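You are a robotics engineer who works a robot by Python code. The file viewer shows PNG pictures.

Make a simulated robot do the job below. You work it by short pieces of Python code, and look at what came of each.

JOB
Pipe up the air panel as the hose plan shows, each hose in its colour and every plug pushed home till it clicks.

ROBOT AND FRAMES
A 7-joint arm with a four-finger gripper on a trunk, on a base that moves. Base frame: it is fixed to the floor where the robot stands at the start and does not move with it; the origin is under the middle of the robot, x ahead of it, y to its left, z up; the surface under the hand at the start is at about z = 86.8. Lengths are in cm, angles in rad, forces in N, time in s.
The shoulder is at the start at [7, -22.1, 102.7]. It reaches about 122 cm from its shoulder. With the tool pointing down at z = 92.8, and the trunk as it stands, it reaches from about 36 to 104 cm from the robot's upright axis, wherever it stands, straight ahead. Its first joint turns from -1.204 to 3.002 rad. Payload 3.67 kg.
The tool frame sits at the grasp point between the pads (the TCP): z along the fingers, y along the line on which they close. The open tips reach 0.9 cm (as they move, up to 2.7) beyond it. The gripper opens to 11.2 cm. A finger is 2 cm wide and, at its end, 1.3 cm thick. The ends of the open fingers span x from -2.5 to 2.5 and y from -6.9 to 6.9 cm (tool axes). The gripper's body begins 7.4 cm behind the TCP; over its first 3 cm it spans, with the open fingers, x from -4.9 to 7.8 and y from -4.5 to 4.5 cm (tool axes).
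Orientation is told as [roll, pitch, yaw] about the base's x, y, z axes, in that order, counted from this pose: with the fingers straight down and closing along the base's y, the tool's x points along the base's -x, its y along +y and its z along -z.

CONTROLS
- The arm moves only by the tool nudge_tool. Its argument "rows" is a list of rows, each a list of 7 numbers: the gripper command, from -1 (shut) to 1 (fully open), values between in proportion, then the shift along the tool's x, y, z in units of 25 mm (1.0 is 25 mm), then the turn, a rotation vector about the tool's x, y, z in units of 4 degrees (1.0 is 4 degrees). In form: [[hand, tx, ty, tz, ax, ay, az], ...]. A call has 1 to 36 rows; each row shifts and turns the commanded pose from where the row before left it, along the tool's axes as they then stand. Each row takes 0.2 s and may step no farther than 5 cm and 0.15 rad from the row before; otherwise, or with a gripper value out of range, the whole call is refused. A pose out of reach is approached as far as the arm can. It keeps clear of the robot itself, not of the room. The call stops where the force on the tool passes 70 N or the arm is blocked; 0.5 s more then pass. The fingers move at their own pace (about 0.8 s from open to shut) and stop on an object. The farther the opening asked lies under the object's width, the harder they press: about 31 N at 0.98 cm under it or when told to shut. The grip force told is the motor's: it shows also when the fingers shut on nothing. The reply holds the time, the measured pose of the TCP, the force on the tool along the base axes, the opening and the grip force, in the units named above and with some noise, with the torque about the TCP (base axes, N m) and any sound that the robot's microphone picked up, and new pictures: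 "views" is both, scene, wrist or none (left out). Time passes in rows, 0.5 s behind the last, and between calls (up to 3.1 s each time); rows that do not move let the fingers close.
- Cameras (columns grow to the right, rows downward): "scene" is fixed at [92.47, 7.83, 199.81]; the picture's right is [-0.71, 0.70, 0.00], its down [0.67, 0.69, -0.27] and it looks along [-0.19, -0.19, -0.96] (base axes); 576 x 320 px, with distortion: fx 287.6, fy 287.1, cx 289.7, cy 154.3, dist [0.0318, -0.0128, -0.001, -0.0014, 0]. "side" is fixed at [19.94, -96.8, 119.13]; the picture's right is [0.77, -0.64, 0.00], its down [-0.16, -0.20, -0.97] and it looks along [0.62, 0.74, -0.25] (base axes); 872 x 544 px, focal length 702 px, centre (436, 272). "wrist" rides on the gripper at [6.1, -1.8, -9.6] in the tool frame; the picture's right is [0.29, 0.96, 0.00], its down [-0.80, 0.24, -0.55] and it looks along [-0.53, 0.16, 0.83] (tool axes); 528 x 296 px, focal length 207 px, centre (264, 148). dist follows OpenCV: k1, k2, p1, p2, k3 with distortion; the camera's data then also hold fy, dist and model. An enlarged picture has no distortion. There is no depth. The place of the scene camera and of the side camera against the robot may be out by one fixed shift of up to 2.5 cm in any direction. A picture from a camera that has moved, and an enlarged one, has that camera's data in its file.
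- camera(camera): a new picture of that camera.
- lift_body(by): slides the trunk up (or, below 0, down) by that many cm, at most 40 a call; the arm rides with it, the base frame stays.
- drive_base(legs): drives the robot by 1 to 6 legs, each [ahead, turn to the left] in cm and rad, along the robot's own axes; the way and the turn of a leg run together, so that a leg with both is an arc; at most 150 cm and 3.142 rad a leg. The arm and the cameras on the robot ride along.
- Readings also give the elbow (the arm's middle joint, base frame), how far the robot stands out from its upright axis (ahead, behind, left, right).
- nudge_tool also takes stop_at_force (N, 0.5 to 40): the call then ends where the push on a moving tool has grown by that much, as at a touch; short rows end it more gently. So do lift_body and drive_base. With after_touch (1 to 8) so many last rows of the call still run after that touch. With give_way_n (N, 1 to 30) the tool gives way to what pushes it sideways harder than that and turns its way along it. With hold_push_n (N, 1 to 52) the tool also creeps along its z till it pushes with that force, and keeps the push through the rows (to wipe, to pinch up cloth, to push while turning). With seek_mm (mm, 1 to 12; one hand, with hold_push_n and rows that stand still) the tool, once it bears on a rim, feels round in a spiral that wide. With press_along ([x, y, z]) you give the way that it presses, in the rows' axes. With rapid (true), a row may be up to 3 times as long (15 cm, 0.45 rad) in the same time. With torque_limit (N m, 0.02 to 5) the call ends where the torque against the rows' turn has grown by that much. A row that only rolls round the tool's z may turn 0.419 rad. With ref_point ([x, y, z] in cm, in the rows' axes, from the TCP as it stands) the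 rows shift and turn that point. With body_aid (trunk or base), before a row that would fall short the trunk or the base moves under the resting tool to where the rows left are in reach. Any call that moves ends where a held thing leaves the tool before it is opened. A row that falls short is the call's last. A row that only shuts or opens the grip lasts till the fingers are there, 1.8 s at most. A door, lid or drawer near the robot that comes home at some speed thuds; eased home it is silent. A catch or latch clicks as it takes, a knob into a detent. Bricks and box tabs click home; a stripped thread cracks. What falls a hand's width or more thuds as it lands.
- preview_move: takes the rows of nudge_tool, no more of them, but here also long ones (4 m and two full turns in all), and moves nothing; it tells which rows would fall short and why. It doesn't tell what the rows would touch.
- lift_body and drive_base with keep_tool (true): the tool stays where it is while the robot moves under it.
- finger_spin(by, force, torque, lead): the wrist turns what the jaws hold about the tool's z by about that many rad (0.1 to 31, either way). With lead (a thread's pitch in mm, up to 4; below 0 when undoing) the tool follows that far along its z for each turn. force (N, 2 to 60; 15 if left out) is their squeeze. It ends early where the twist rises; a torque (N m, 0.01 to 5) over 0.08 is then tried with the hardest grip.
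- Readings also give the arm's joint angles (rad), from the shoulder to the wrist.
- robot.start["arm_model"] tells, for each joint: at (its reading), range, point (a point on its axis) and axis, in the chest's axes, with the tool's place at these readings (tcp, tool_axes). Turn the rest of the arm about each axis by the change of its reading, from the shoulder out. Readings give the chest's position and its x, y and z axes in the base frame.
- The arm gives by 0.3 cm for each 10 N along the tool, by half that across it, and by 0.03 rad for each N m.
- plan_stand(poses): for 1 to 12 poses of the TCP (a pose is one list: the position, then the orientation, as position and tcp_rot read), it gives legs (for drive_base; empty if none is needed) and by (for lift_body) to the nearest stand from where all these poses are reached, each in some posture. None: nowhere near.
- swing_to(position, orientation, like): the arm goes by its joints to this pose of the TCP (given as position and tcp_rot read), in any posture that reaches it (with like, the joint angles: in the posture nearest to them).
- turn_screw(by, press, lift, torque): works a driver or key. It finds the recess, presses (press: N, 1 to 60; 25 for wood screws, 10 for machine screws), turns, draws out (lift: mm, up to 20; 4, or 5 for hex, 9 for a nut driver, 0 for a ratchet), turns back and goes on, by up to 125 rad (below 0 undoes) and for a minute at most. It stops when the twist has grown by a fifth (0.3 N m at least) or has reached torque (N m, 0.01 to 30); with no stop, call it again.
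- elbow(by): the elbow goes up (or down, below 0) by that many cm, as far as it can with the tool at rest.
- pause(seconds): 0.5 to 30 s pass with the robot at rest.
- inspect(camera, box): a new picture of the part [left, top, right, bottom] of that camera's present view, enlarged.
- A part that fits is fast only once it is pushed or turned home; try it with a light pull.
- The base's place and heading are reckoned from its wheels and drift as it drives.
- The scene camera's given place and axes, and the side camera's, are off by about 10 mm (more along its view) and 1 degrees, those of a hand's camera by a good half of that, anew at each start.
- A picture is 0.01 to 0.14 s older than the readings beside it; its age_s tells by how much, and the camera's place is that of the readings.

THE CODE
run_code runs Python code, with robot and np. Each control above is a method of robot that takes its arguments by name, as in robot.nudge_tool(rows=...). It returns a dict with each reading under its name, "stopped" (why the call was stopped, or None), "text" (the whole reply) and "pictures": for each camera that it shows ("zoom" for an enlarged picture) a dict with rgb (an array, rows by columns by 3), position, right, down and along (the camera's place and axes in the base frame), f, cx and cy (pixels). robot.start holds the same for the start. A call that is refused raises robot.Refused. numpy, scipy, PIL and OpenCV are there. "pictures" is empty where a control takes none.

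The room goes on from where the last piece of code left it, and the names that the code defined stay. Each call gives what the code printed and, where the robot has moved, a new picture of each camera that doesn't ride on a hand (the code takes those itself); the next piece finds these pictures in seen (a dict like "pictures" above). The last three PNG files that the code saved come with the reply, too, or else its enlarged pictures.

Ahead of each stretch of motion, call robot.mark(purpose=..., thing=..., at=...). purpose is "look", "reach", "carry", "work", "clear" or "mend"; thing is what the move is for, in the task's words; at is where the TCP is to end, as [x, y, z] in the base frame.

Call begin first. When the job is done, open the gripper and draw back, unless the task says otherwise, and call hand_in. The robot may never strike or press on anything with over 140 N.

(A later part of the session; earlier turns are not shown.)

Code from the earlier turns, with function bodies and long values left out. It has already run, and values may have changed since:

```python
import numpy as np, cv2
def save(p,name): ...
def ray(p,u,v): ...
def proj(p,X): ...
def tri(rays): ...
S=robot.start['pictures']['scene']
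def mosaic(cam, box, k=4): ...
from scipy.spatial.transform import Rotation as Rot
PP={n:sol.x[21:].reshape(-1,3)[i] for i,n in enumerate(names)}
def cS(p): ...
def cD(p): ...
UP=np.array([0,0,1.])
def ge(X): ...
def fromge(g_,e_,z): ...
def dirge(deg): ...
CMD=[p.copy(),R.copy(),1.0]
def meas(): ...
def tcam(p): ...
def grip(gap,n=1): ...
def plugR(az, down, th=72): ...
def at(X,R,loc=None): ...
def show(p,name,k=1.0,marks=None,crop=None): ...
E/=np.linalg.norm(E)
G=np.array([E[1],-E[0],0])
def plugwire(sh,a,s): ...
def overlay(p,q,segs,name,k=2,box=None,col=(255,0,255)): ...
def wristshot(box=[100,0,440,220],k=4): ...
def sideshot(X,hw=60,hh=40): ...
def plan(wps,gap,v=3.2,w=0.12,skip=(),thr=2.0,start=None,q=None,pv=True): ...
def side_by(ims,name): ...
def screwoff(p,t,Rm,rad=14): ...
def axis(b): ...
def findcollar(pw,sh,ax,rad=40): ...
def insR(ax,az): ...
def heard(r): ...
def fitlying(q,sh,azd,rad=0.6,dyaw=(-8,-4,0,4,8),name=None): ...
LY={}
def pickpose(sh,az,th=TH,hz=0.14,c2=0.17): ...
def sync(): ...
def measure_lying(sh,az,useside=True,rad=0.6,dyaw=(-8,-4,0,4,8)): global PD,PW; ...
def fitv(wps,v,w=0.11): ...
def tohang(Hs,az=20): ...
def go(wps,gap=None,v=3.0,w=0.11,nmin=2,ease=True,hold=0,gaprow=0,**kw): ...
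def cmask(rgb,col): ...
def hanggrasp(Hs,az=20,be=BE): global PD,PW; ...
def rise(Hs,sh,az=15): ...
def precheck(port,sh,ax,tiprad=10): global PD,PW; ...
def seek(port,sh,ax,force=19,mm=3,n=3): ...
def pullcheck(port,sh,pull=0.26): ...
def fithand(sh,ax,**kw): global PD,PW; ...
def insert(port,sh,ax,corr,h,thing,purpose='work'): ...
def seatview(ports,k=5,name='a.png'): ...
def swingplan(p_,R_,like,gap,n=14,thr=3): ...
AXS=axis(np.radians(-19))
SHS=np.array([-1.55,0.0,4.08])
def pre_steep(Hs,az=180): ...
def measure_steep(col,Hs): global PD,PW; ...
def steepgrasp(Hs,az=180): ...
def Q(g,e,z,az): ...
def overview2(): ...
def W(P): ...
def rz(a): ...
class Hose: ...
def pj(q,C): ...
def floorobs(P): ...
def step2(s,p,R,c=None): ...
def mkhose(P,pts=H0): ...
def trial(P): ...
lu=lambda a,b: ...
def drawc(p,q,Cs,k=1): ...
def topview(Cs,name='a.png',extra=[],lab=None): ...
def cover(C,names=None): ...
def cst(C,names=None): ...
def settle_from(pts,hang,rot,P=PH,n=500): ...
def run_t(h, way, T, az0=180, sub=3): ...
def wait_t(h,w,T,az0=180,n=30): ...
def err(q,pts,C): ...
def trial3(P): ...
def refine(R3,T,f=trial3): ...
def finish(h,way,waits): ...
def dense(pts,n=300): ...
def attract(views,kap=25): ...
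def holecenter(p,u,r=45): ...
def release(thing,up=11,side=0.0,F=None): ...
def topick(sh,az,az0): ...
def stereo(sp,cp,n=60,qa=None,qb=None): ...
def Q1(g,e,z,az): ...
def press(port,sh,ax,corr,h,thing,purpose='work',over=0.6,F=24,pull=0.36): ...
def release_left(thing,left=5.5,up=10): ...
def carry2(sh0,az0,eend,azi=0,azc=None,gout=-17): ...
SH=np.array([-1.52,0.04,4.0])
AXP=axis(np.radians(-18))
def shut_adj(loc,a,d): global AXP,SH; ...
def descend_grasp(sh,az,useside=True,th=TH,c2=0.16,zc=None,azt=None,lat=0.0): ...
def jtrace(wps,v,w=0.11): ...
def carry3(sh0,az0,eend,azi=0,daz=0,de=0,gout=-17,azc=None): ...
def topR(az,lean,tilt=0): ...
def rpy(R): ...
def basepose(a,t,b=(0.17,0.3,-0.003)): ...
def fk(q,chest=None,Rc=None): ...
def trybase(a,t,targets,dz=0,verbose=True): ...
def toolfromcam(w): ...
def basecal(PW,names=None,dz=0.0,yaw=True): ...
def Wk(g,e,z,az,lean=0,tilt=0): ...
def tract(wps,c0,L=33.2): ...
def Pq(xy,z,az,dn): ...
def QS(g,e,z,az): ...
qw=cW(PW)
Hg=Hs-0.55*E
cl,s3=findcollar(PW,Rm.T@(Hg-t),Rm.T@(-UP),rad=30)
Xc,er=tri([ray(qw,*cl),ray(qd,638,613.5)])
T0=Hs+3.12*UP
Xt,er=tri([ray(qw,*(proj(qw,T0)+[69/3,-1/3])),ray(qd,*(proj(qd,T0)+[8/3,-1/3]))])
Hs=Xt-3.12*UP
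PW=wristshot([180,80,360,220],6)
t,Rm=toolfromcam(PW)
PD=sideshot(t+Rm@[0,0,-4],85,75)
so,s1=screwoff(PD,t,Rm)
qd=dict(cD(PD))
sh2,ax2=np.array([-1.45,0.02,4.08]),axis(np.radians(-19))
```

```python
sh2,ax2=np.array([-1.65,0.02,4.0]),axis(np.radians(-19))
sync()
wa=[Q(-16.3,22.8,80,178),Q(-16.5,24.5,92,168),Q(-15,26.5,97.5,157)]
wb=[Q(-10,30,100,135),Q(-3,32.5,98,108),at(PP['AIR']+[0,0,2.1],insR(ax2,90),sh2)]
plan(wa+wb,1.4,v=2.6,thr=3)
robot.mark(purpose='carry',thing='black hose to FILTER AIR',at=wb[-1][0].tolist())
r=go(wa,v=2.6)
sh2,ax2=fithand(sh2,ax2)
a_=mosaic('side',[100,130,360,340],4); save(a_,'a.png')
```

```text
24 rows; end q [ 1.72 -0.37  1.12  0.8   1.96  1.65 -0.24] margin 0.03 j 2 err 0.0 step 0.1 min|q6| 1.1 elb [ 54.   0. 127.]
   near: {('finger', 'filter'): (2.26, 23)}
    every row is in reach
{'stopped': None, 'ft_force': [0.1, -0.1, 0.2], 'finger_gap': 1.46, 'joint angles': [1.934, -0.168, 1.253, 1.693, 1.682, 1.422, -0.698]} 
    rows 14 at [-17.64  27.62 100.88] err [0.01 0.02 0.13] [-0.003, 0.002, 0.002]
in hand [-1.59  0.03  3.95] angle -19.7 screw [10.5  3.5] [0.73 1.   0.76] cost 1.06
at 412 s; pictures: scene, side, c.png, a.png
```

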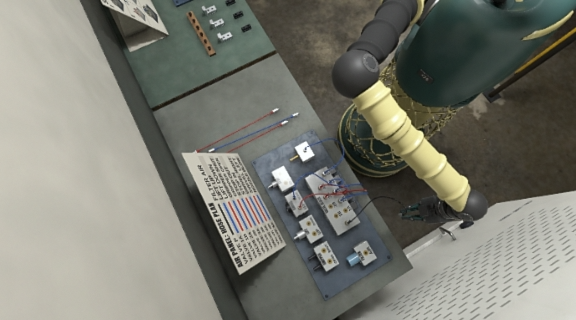

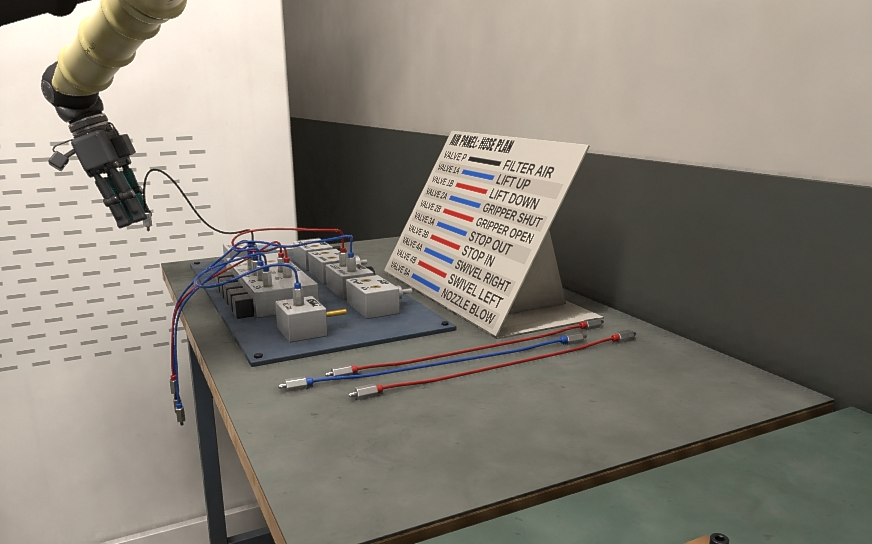

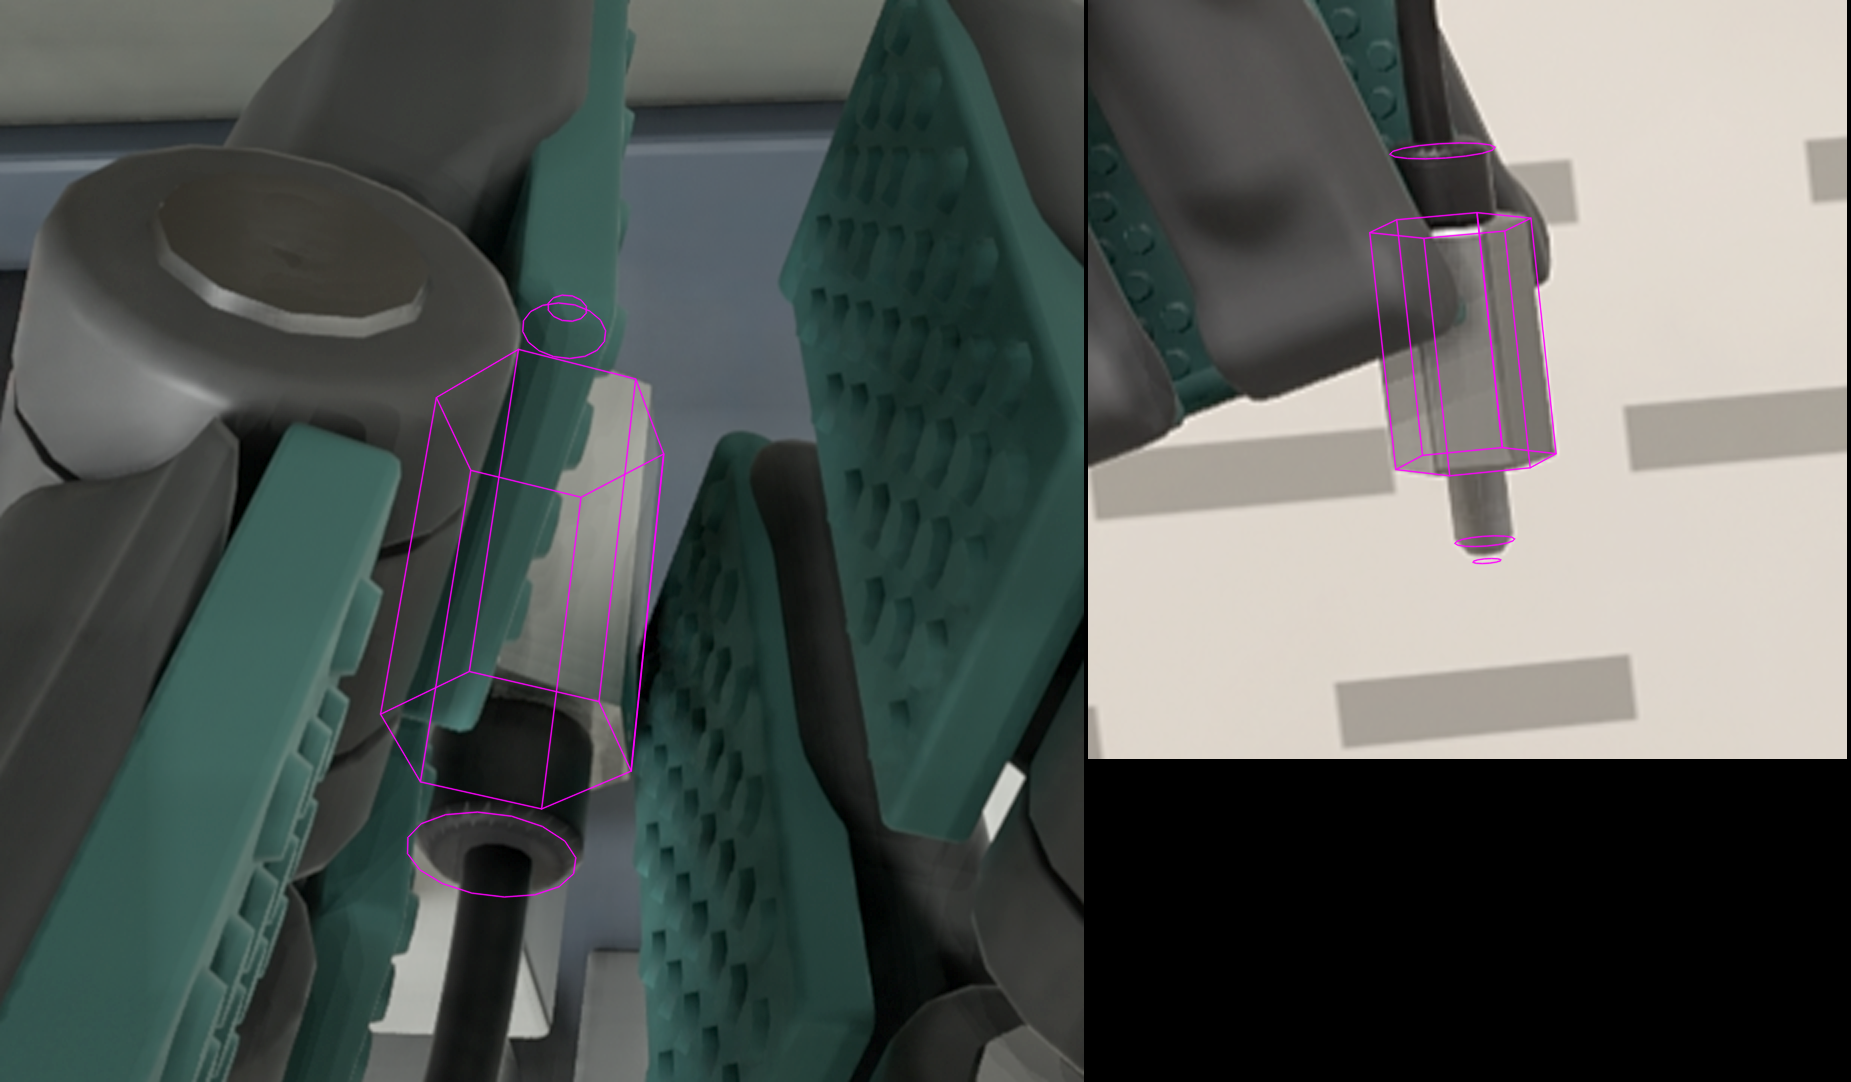

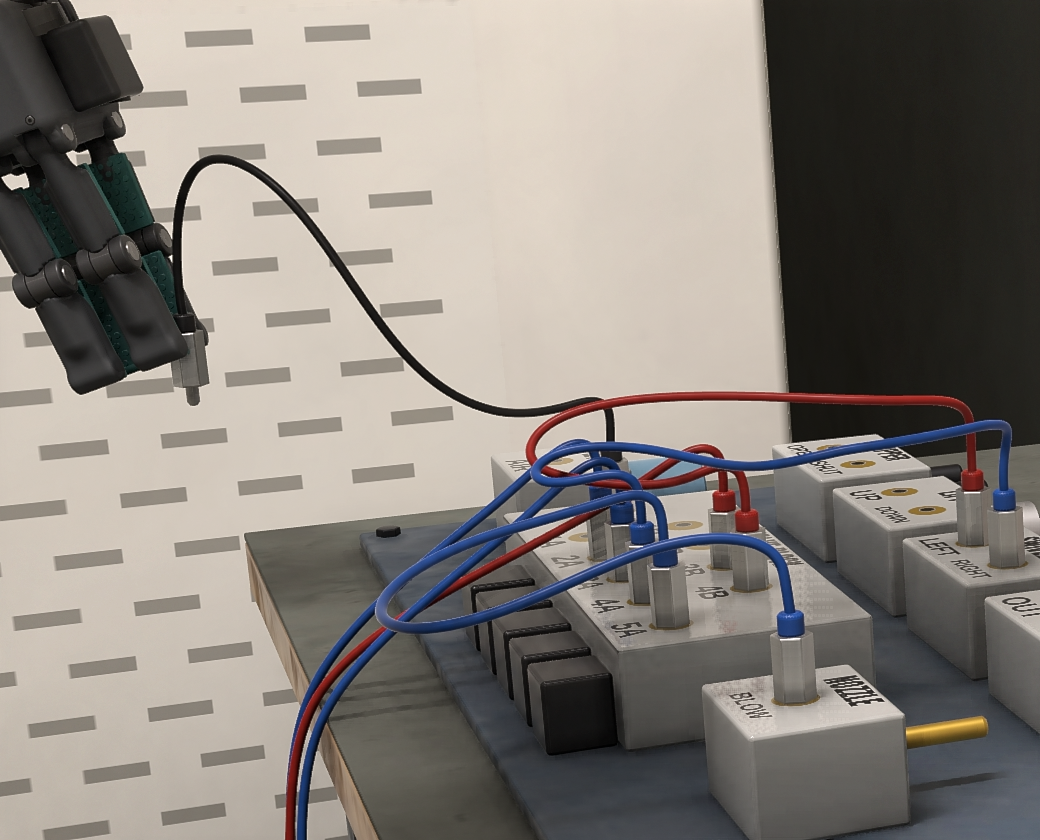

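```python
sync()
wb=[Q(-10.5,30,100,132),Q(-3.5,32.8,98.3,90),Q(1,32.4,95,58),at(PP['AIR']+[0,0,2.1],insR(ax2,52),sh2)]
pe,q1=plan(wb,1.4,v=2.4,thr=3)
robot.mark(purpose='carry',thing='black hose to FILTER AIR',at=wb[-1][0].tolist())
if q1[1]>-0.36:
    r=go(wb,v=2.4)
    corr,hh,cw=precheck('AIR',sh2,ax2)
```

```text
18 rows; end q [ 1.67 -0.38  1.13  0.63  2.11  1.7   0.28] margin 0.03 j 2 err 0.0 step 0.08 min|q6| 1.44 elb [ 54.   0. 125.]
   near: {('finger', 'filter'): (1.94, 17)}
    every row is in reach
at 412 s; pictures: scene, side
```

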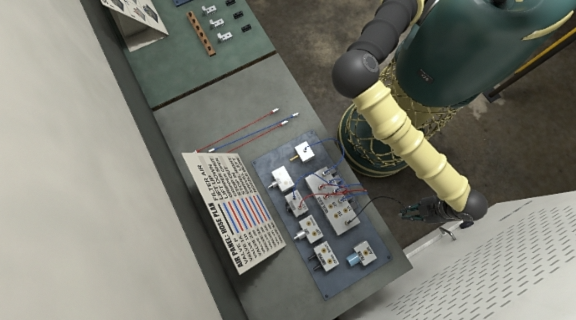

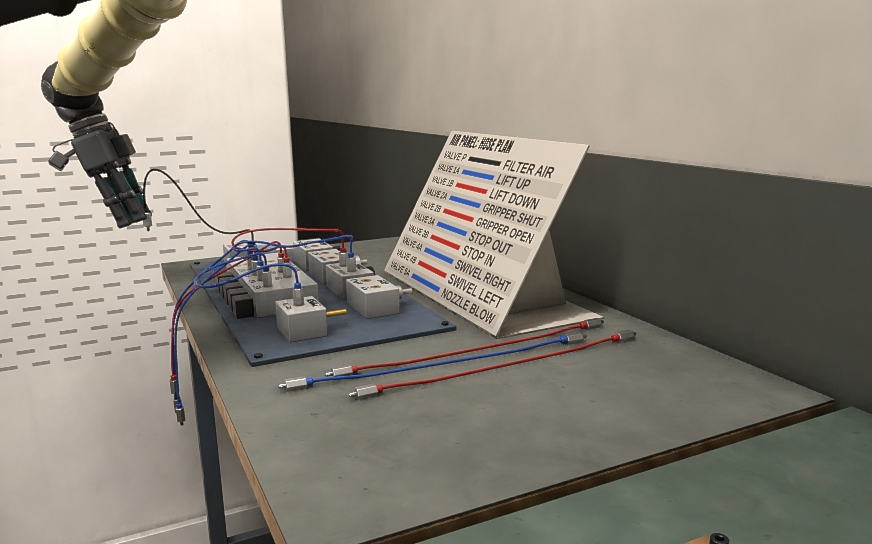

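```python
wb=[Q(-10.5,30,100,138),Q(-3.5,32.8,98.3,112),Q(1,32.4,95,98),at(PP['AIR']+[0,0,2.1],insR(ax2,95),sh2)]
pe,q1=plan(wb+[at(PP['AIR']+[0,0,-.6],insR(ax2,95),sh2)],1.4,v=2.4,thr=3)
robot.mark(purpose='carry',thing='black hose to FILTER AIR',at=wb[-1][0].tolist())
r=go(wb,v=2.2)
corr,hh,cw=precheck('AIR',sh2,ax2)
```

```text
14 rows; end q [ 1.69 -0.38  1.11  0.8   1.91  1.62 -0.3 ] margin 0.02 j 2 err 0.0 step 0.1 min|q6| 1.44 elb [ 54.   1. 126.]
   near: {('finger', 'filter'): (-0.13, 13)}
    every row is in reach
{'stopped': None, 'ft_force': [-0.3, 0.4, 0.4], 'finger_gap': 1.46, 'joint angles': [1.712, -0.377, 1.131, 0.805, 1.916, 1.649, -0.302]} 
    rows 14 at [ 1.43 35.37 96.22] err [ 0.04  0.09 -0.12] [0.002, 0.004, 0.001]
ports seen {'OPEN': [-0.07, 0.26]}
wrist: tip-port [ 0.1  -0.16] tilt [-0.2   0.09] screw [10.  -0.5] 0.75
side: lateral 0.22 (wrist says 0.15 ) n [ 0.91 -0.4 ] shoulder height 1.95 (arm says 2.0 ) score 0.97
correction [-0.13  0.18]
at 415 s; pictures: scene, side, b.png, a.png
```

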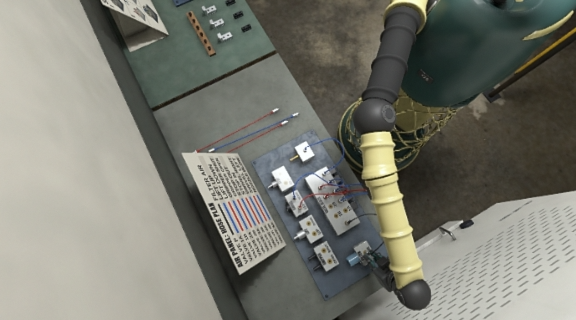

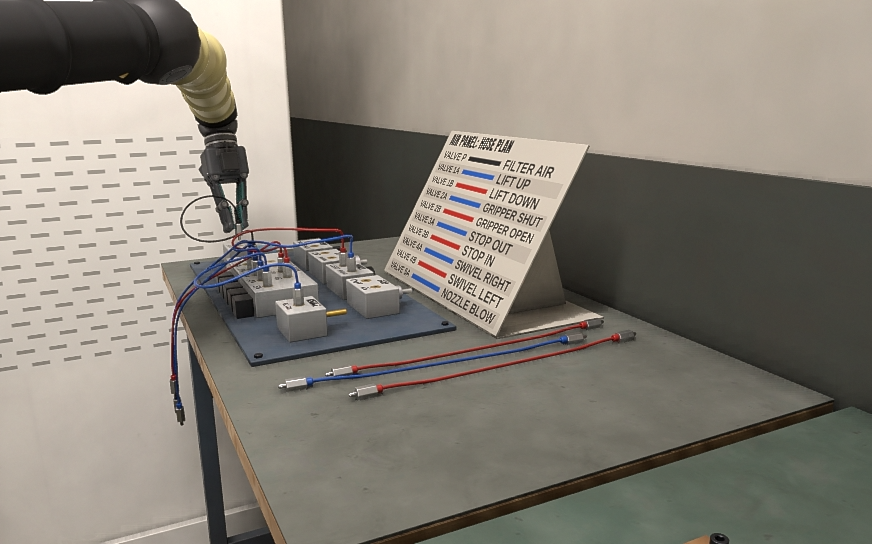

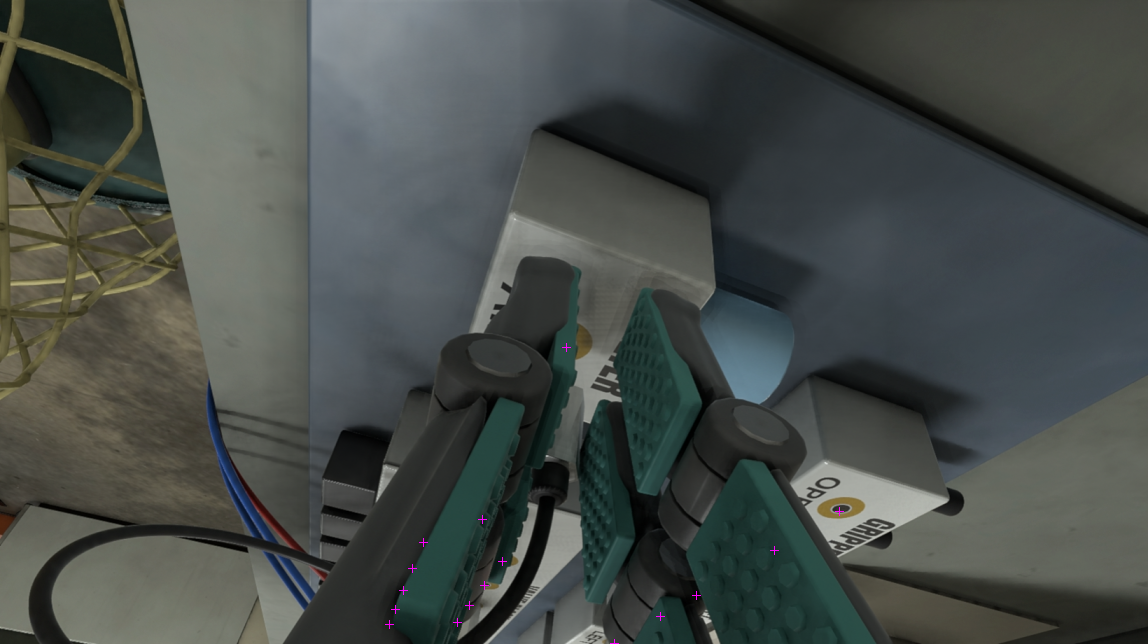

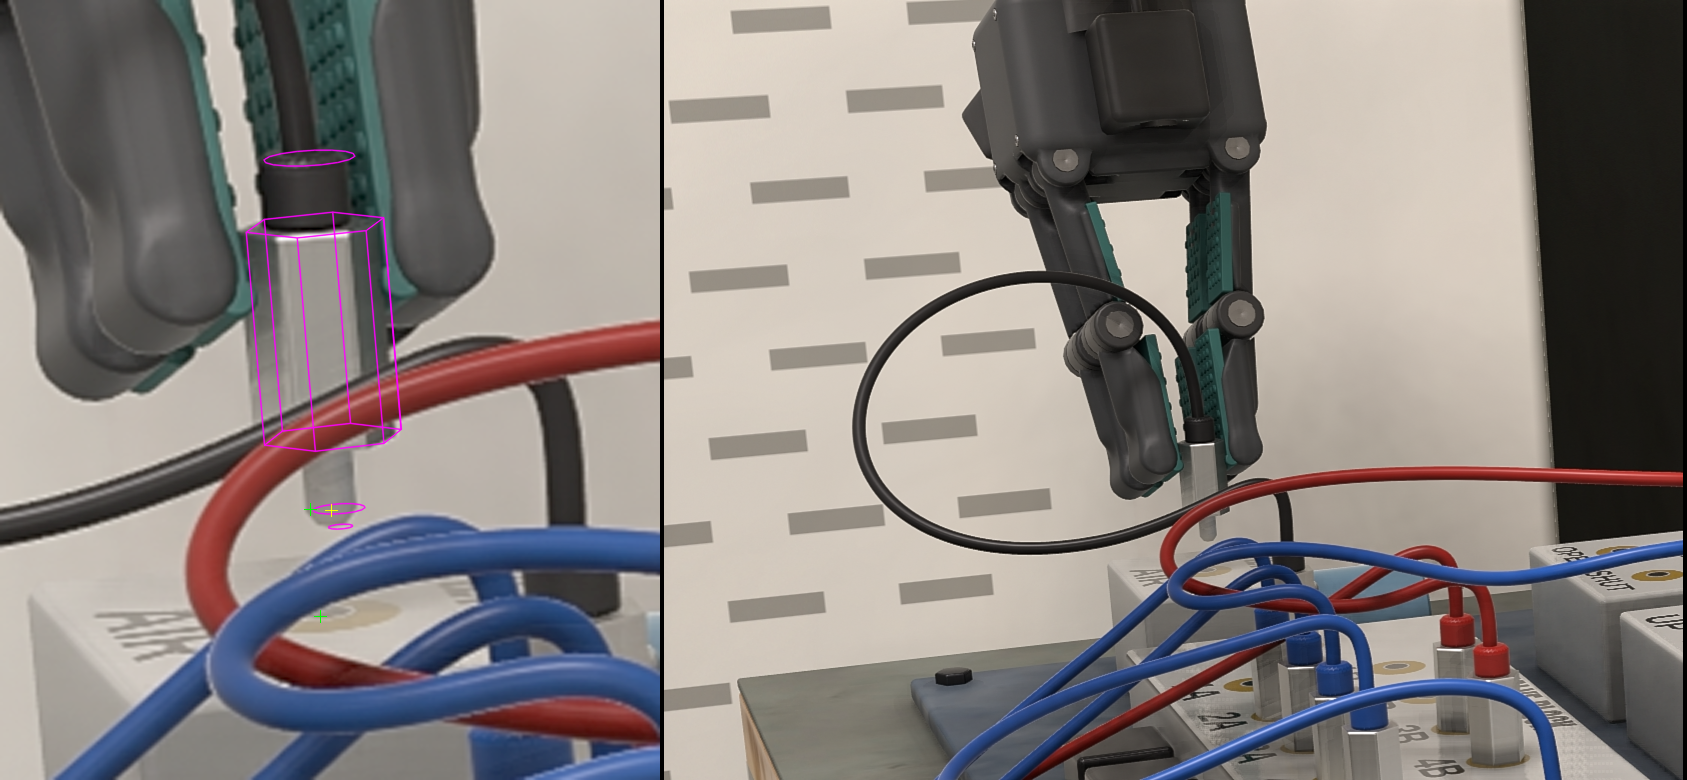

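```python
ok=press('AIR',sh2,ax2,np.array([-0.05,0.12]),2.0,'black hose plug into FILTER AIR'); print(ok)
PD=sideshot(PP['AIR']+[0,0,5],60,45); save(PD,'a.png')
b_=mosaic('scene',[290,170,430,310],6); save(b_,'b.png')
```

```text
{'stopped': None, 'ft_force': [-0.7, 1.3, 14.0], 'finger_gap': 1.32} heard: snap shoulder [-0.11  0.31  0.04] tilt [-0.3 -0.5]
{'stopped': None, 'ft_force': [-3.1, -0.2, -5.3], 'finger_gap': 1.32, 'joint angles': [1.688, -0.379, 1.124, 0.801, 1.906, 1.632, -0.3]} 
    rows 4 at [ 1.28 35.38 94.27] err [-0.05  0.01 -0.29] [0.008, 0.005, 0.0]
pull [-2.79, 0.38, -4.7] rose by 0.02 
True
at 418 s; pictures: scene, side, a.png, b.png
```

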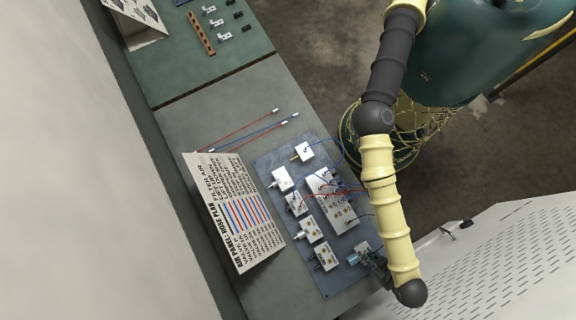

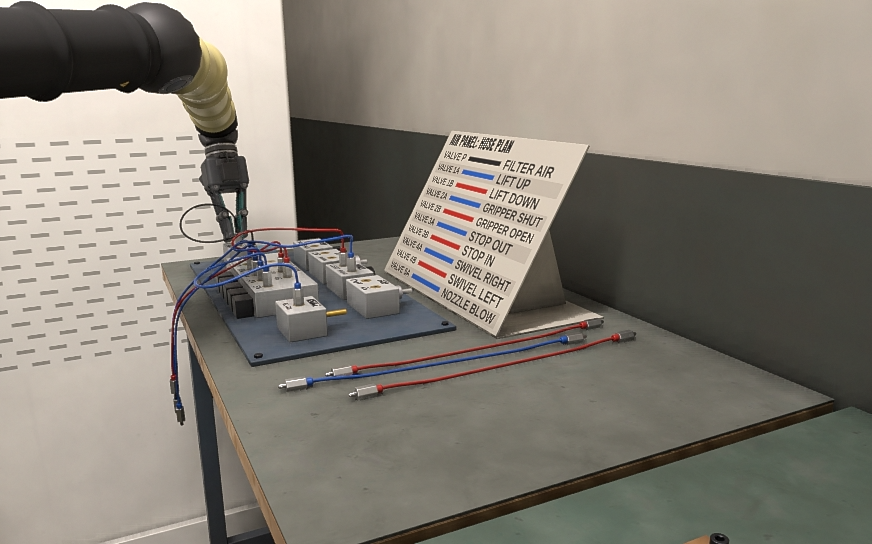

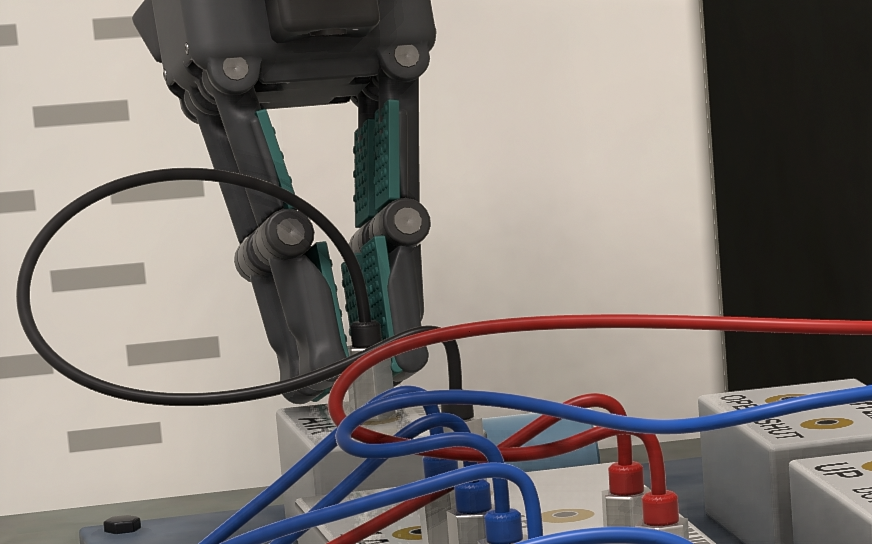

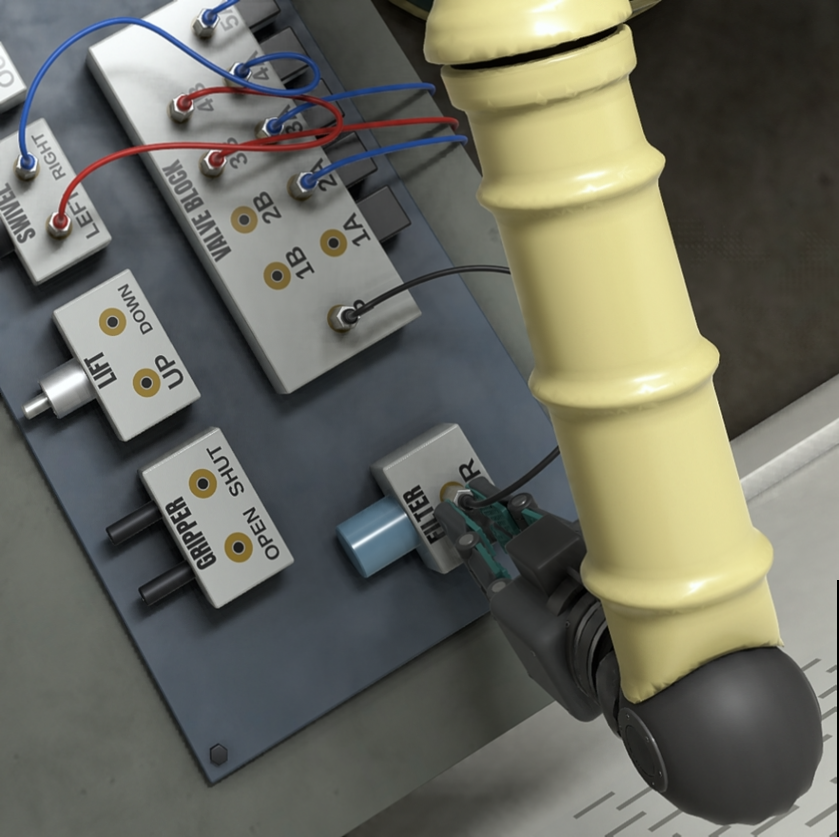

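```python
print(LY['b5'],LY['r2'],LY['r3'])
shb,azb=LY['b5'][0],LY['b5'][1]
c=proj(cS(S),shb); ps=mosaic('scene',[c[0]-25,c[1]-22,c[0]+35,c[1]+18],6); q=cS(ps)
s_,a2,sc=fitlying(q,shb,azb); print(ge(s_),a2,sc); pg,R=pickpose(shb,-2)
show(ps,'a.png',2.0,[(proj(q,shb),)]+[(proj(q,pg+R@[-2.5,y_,2.6]),(0,255,0)) for y_ in(-2.35,-1.05,1.05,2.35)])
t,Rm=meas(); h=Rm[:,0].copy(); h[2]=0; h/=np.linalg.norm(h)
w0=[(t+1.2*UP+1.8*h,CMD[1].copy()),(t+5*UP+3.0*h,CMD[1].copy()),(t+11.5*UP+2.5*h+1*G,CMD[1].copy())]
w1=[at(fromge(6,18,109),plugR(58,84)),at(fromge(11,-9,107),plugR(22,60)),at(fromge(24,-29,99.5),plugR(2,27)),(pg+[0,0,4.5]-1.5*G+.2*E,R),(pg+[0,0,1.8]+.2*E,R)]
pe,q1=plan(w0+w1,2.1,v=3.4,thr=3); qs,me=jtrace(w0+w1,3.4,0.12); print(qs[::4])
```

```text
(array([ 94.28, -40.56,  86.74]), np.float64(-4.783379559900563)) (array([100.09, -44.66,  86.73]), np.float64(-0.8365473996777071)) (array([101.23, -38.29,  86.73]), np.float64(0.3446457751391823))
[ 36.06 -32.07  86.74] -5.1522007362135 0.985408008745679
33 rows; end q [ 1.51  0.98  1.17  1.77 -0.02  1.04  1.9 ] margin 0.02 j 2 err 1.39 step 0.23 min|q6| 1.04 elb [ 39. -63. 119.]
   near: {('finger', 'filter'): (1.31, 0), ('finger', 'plugAIR'): (0.51, 0), ('knuckle', 'sign'): (2.74, 32), ('finger', 'table'): (1.94, 32)}
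    would fall short: row 3 (row 3: joint 2 at its end (1 is at the shoulder); short by 2.7 cm and 0.0 rad; another posture of the arm reaches the last pose; with body_aid the robot looks for a place from which the rows are in reach)
[[ 1.6  -0.38  1.32  0.75  1.68  1.74 -0.3 ]
 [ 1.74 -0.38  1.34  0.73  1.8   1.81 -0.31]
 [ 1.81 -0.1   1.41  1.03  1.9   1.78  0.15]
 [ 1.85  0.24  1.41  1.4   1.89  1.63  0.53]
 [ 1.89  0.54  1.37  1.72  1.76  1.46  0.82]
 [ 1.93  0.81  1.31  1.93  1.52  1.34  1.04]
 [ 1.89  1.03  1.22  2.02  1.08  1.19  1.23]
 [ 1.71  1.08  1.17  1.97  0.44  1.06  1.6 ]
 [ 1.51  0.98  1.17  1.77 -0.02  1.04  1.9 ]]
at 418 s; pictures: scene, side, a.png
```

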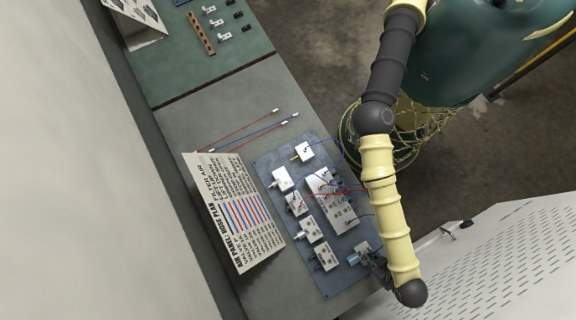

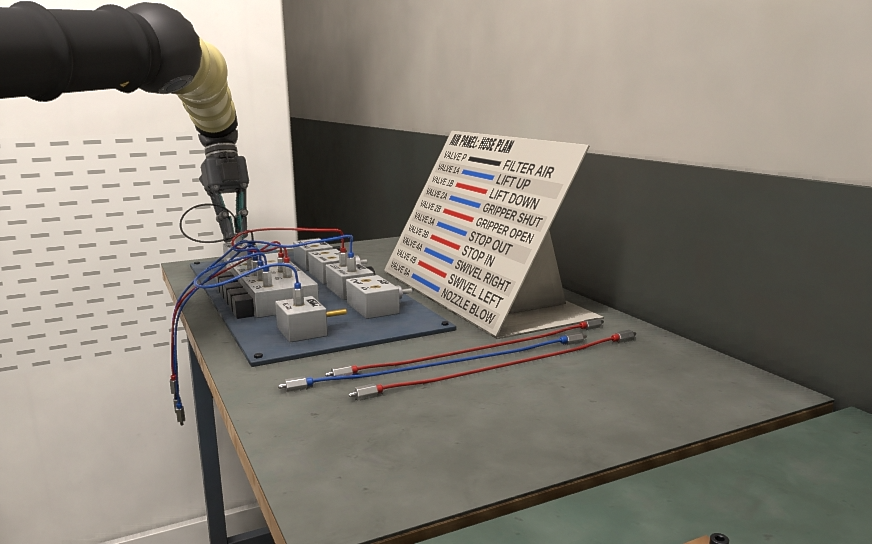

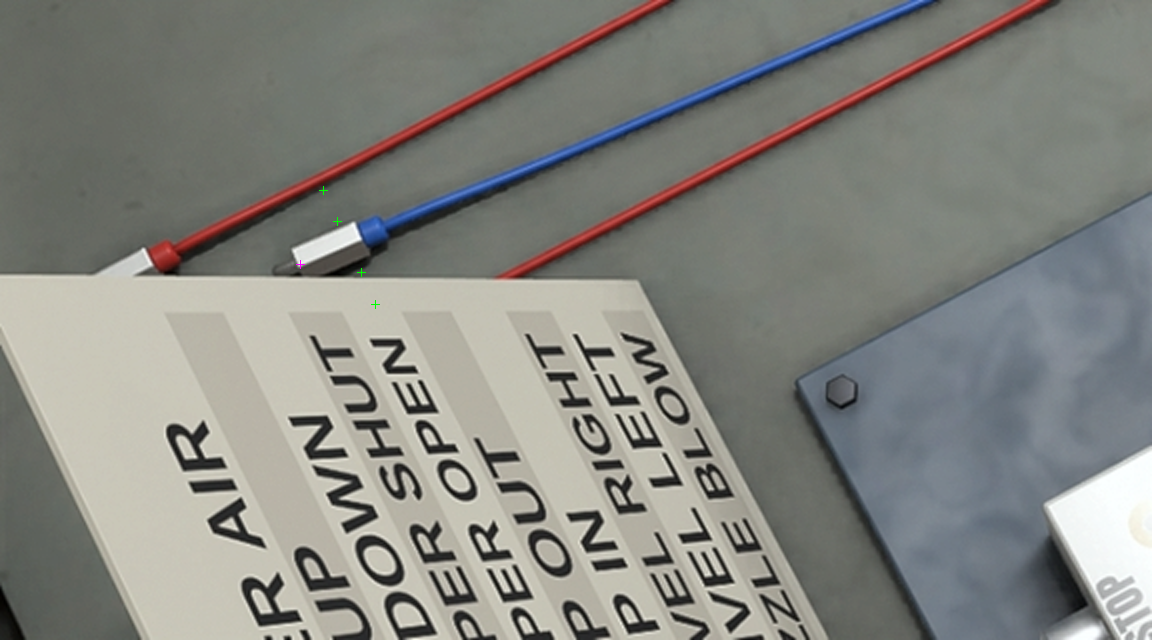

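```python
Ry=lambda d:Rot.from_rotvec([0,np.radians(d),0]).as_matrix()
Rc=CMD[1].copy()
w0=[(t+1.2*UP+1.6*h,Rc@Ry(6)),(t+5*UP+2.8*h,Rc@Ry(12)),(t+11.5*UP+1.5*h+1*G,Rc@Ry(16))]
w1=[at(fromge(6,18,109),plugR(58,76)),at(fromge(11,-9,107),plugR(22,57)),at(fromge(24,-29,99.5),plugR(2,27)),(pg+[0,0,4.5]-1.5*G+.2*E,R),(pg+[0,0,1.8]+.2*E,R)]
pe,q1=plan(w0+w1,2.1,v=3.2,thr=3); qs,me=jtrace(w0+w1,3.2,0.12); print(qs[::4])
```

```text
34 rows; end q [1.71 0.91 0.87 1.77 0.01 1.04 2.08] margin 0.03 j 2 err 0.0 step 0.2 min|q6| 0.98 elb [ 42. -61. 125.]
   near: {('finger', 'filter'): (1.04, 0), ('finger', 'plugAIR'): (0.3, 0), ('knuckle', 'sign'): (2.74, 33), ('finger', 'table'): (1.94, 33)}
    every row is in reach
[[ 1.7  -0.37  1.14  0.81  1.91  1.6  -0.29]
 [ 1.81 -0.25  1.28  0.96  1.95  1.49 -0.26]
 [ 1.92 -0.04  1.27  1.18  2.02  1.5   0.13]
 [ 2.    0.22  1.22  1.46  2.01  1.4   0.48]
 [ 2.08  0.48  1.13  1.74  1.88  1.24  0.78]
 [ 2.16  0.71  1.01  1.93  1.66  1.13  1.04]
 [ 2.18  0.91  0.87  2.03  1.22  1.03  1.28]
 [ 2.04  1.    0.83  2.    0.63  0.98  1.66]
 [ 1.73  0.92  0.87  1.8   0.02  1.05  2.07]]
at 418 s; pictures: scene, side
```

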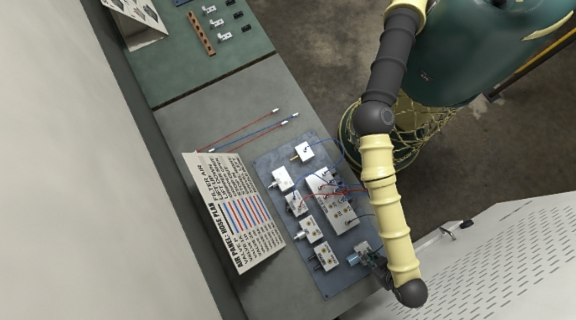

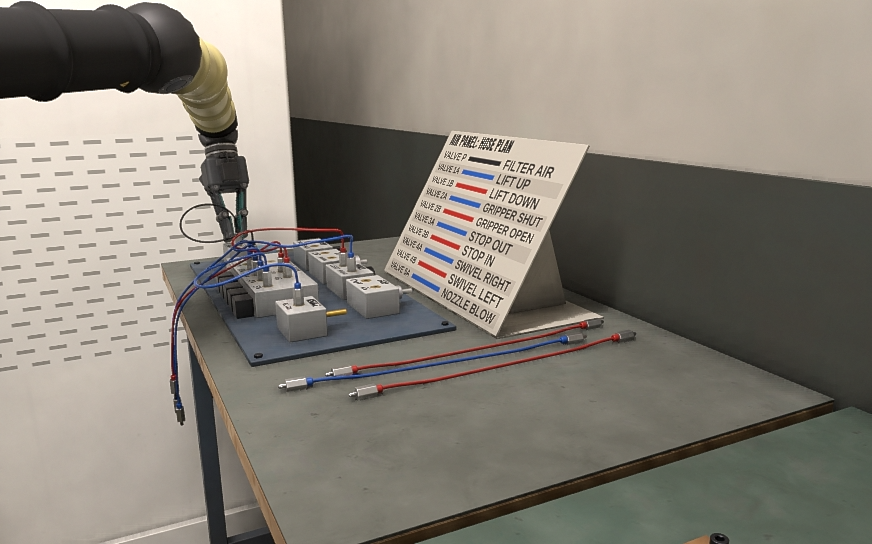

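```python
robot.mark(purpose='clear',thing='black hose plug in FILTER AIR',at=w0[-1][0].tolist())
grip(2.2); sync()
r=go(w0,v=2.0)
if not r['stopped'] and 'pop' not in heard(r) and np.linalg.norm(r['ft_force'])<2.5:
    robot.mark(purpose='reach',thing='blue hose plug',at=pg.tolist())
    r=go(w1,gap=2.15,v=fitv(w1,3.2,0.12),w=0.12)
    shw,azw,sc=measure_lying(shb,azb)
    b_=mosaic('side',[150,170,400,330],4); save(b_,'c.png')
```

```text
{'stopped': None, 'time_s': 419.6, 'ft_force': [0.7, 0.1, -0.2], 'wrist_torque': [0.03, 0.0, 0.04], 'finger_gap': 2.17, 'gripper_force': 0.1, 'joint angles': [1.688, -0.377, 1.126, 0.803, 1.908, 1.63, -0.3], 'elbow': [54.19, 0.56, 126.07]}
    mean force: [-0.27, -0.35, -0.63] | joints allow a turn about the tool's z of: [3.316, -2.618]
{'stopped': None, 'ft_force': [0.3, 0.1, 0.0], 'finger_gap': 2.17, 'joint angles': [1.813, -0.246, 1.283, 0.96, 1.939, 1.499, -0.267]} 
    rows 9 at [  2.16  36.94 105.94] err [0.03 0.06 0.17] [-0.009, -0.008, 0.006]
{'stopped': None, 'ft_force': [0.0, 0.2, 0.2], 'finger_gap': 2.17, 'joint angles': [1.73, 0.904, 0.867, 1.777, 0.016, 1.038, 2.073]} 
    rows 30 at [ 32.8  -31.73  91.91] err [ 0.14 -0.04  0.73] [-0.002, -0.002, 0.002]
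screw [1.5 1.5] 0.8 [ 0.02 -0.03 -0.03]
plug [ 35.97 -31.91  86.74] -4.6 score 0.87
at 428 s; pictures: scene, side, b.png, a.png, c.png
```

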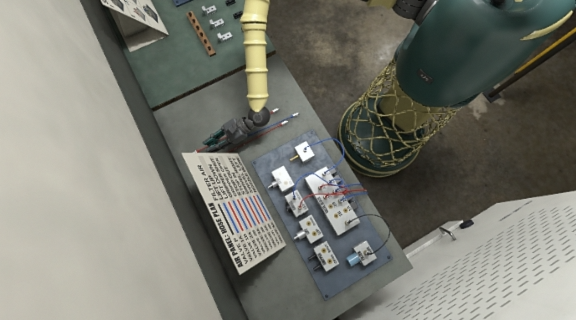

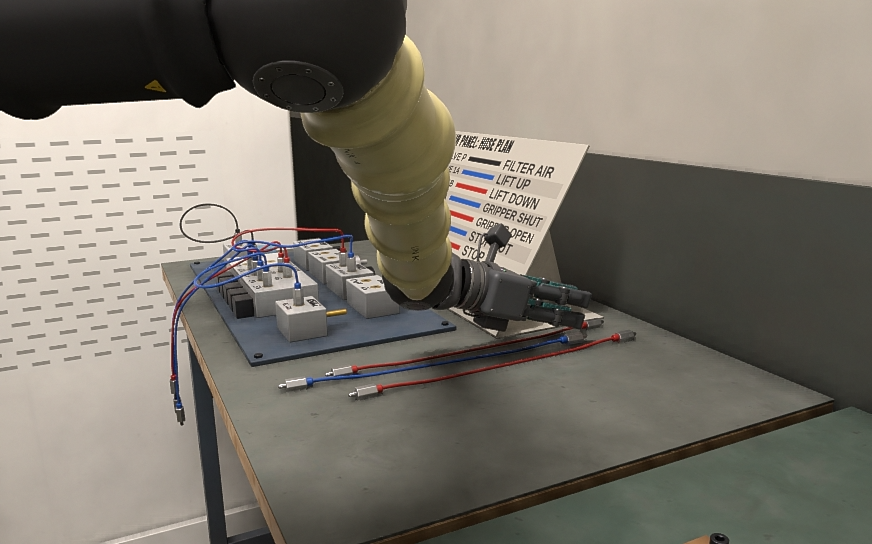

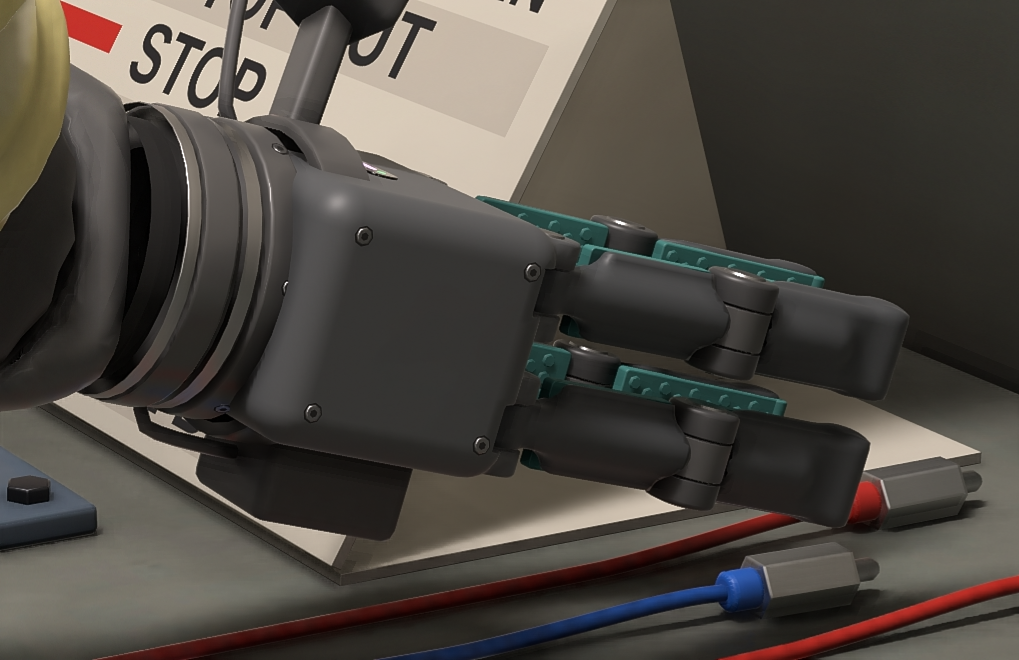

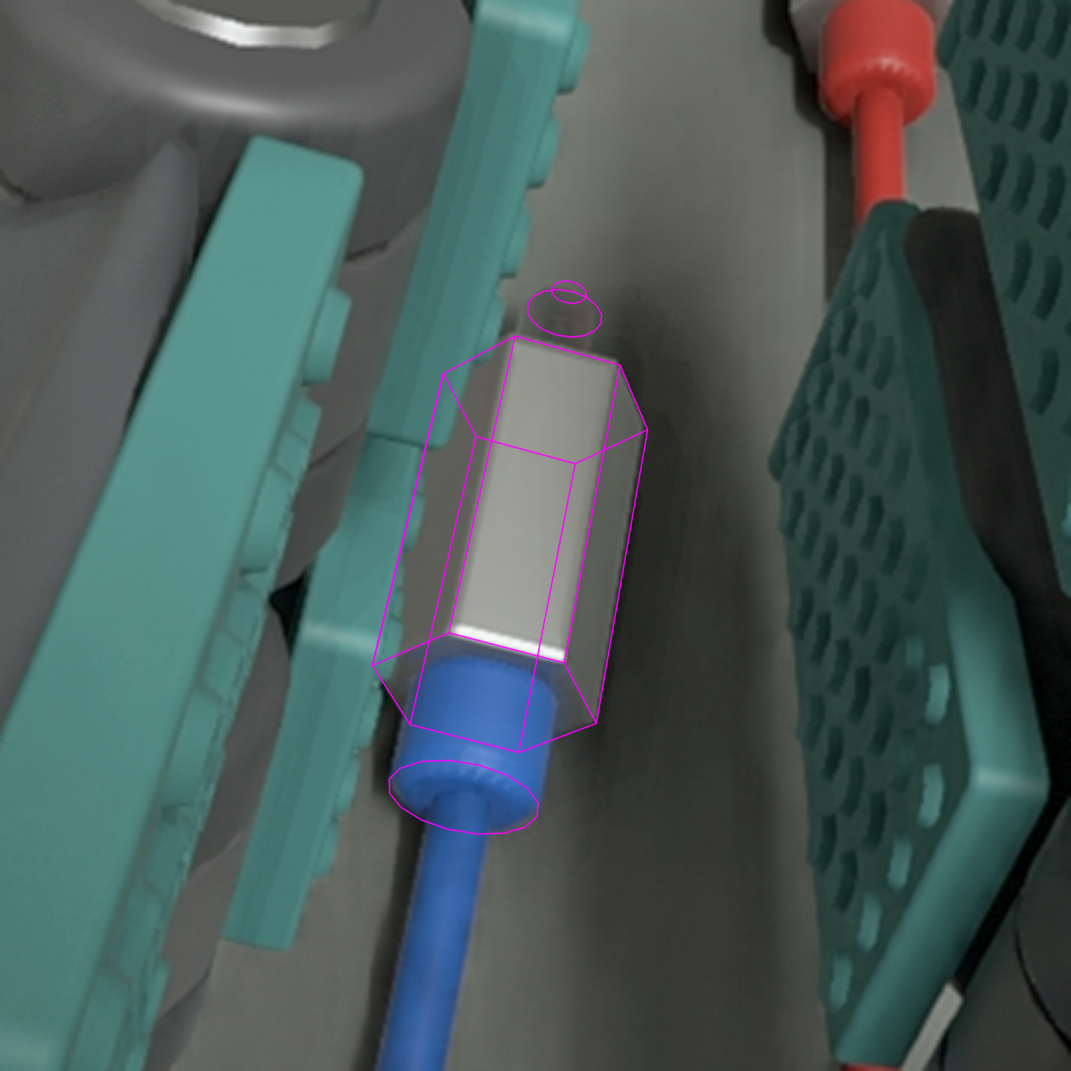

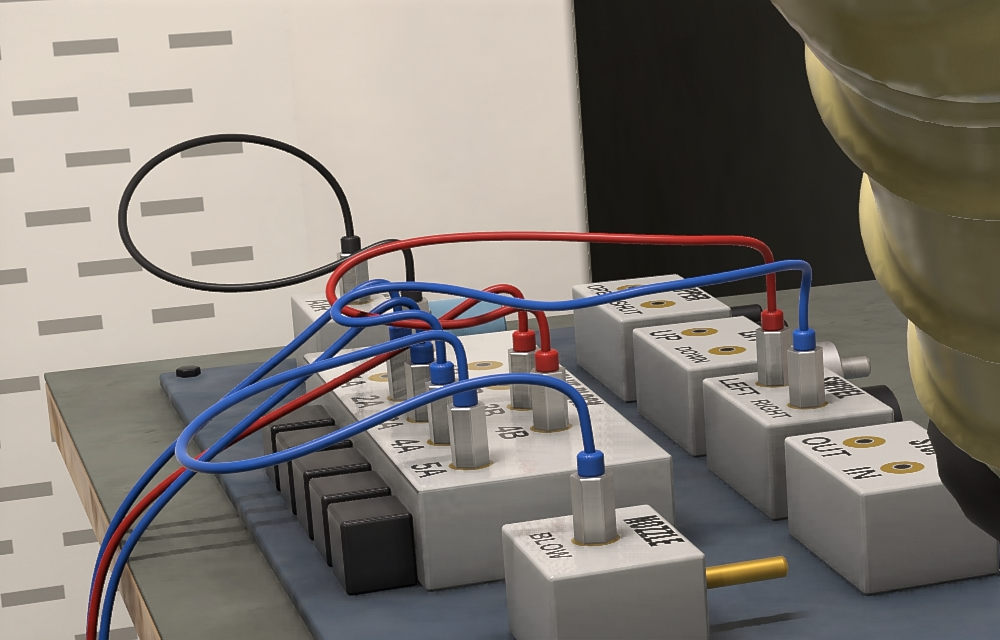

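```python
sg=np.sign(R[:,1]@E); print(sg)
ok=descend_grasp(shw,azw,azt=-3,lat=0.12*sg); print(ok,SH,AXP)
```

```text
-1.0
{'stopped': None, 'ft_force': [-0.1, -0.1, 0.3], 'finger_gap': 2.17, 'joint angles': [1.688, 0.883, 0.871, 1.758, -0.003, 1.065, 2.107]} 
    rows 7 at [ 32.62 -31.46  89.46] err [ 0.07  0.05 -0.02] [-0.002, -0.003, 0.001]
screw [1.  2.5] 0.81 [ 0.01 -0.03 -0.06]
plug [ 36.01 -31.82  86.74] -3.8 score 0.88
shoulder in tool [-1.49  0.16  4.04] C2 clear 0.15 axis over C1 0.52
{'stopped': None, 'time_s': 430.7, 'ft_force': [-0.2, 0.0, 0.4], 'wrist_torque': [0.04, -0.01, 0.01], 'finger_gap': 1.5, 'gripper_force': 31.0, 'joint angles': [1.688, 0.885, 0.869, 1.758, -0.003, 1.065, 2.107], 'elbow': [42.64, -60.47, 123.98]}
    mean force: [-0.17, -0.04, -0.09] | joints allow a turn about the tool's z of: [1.92, -6.283]
True [-1.49  0.04  4.12] [0.32 0.   0.95]
at 431 s; pictures: scene, side, b.png, a.png, c.png
```

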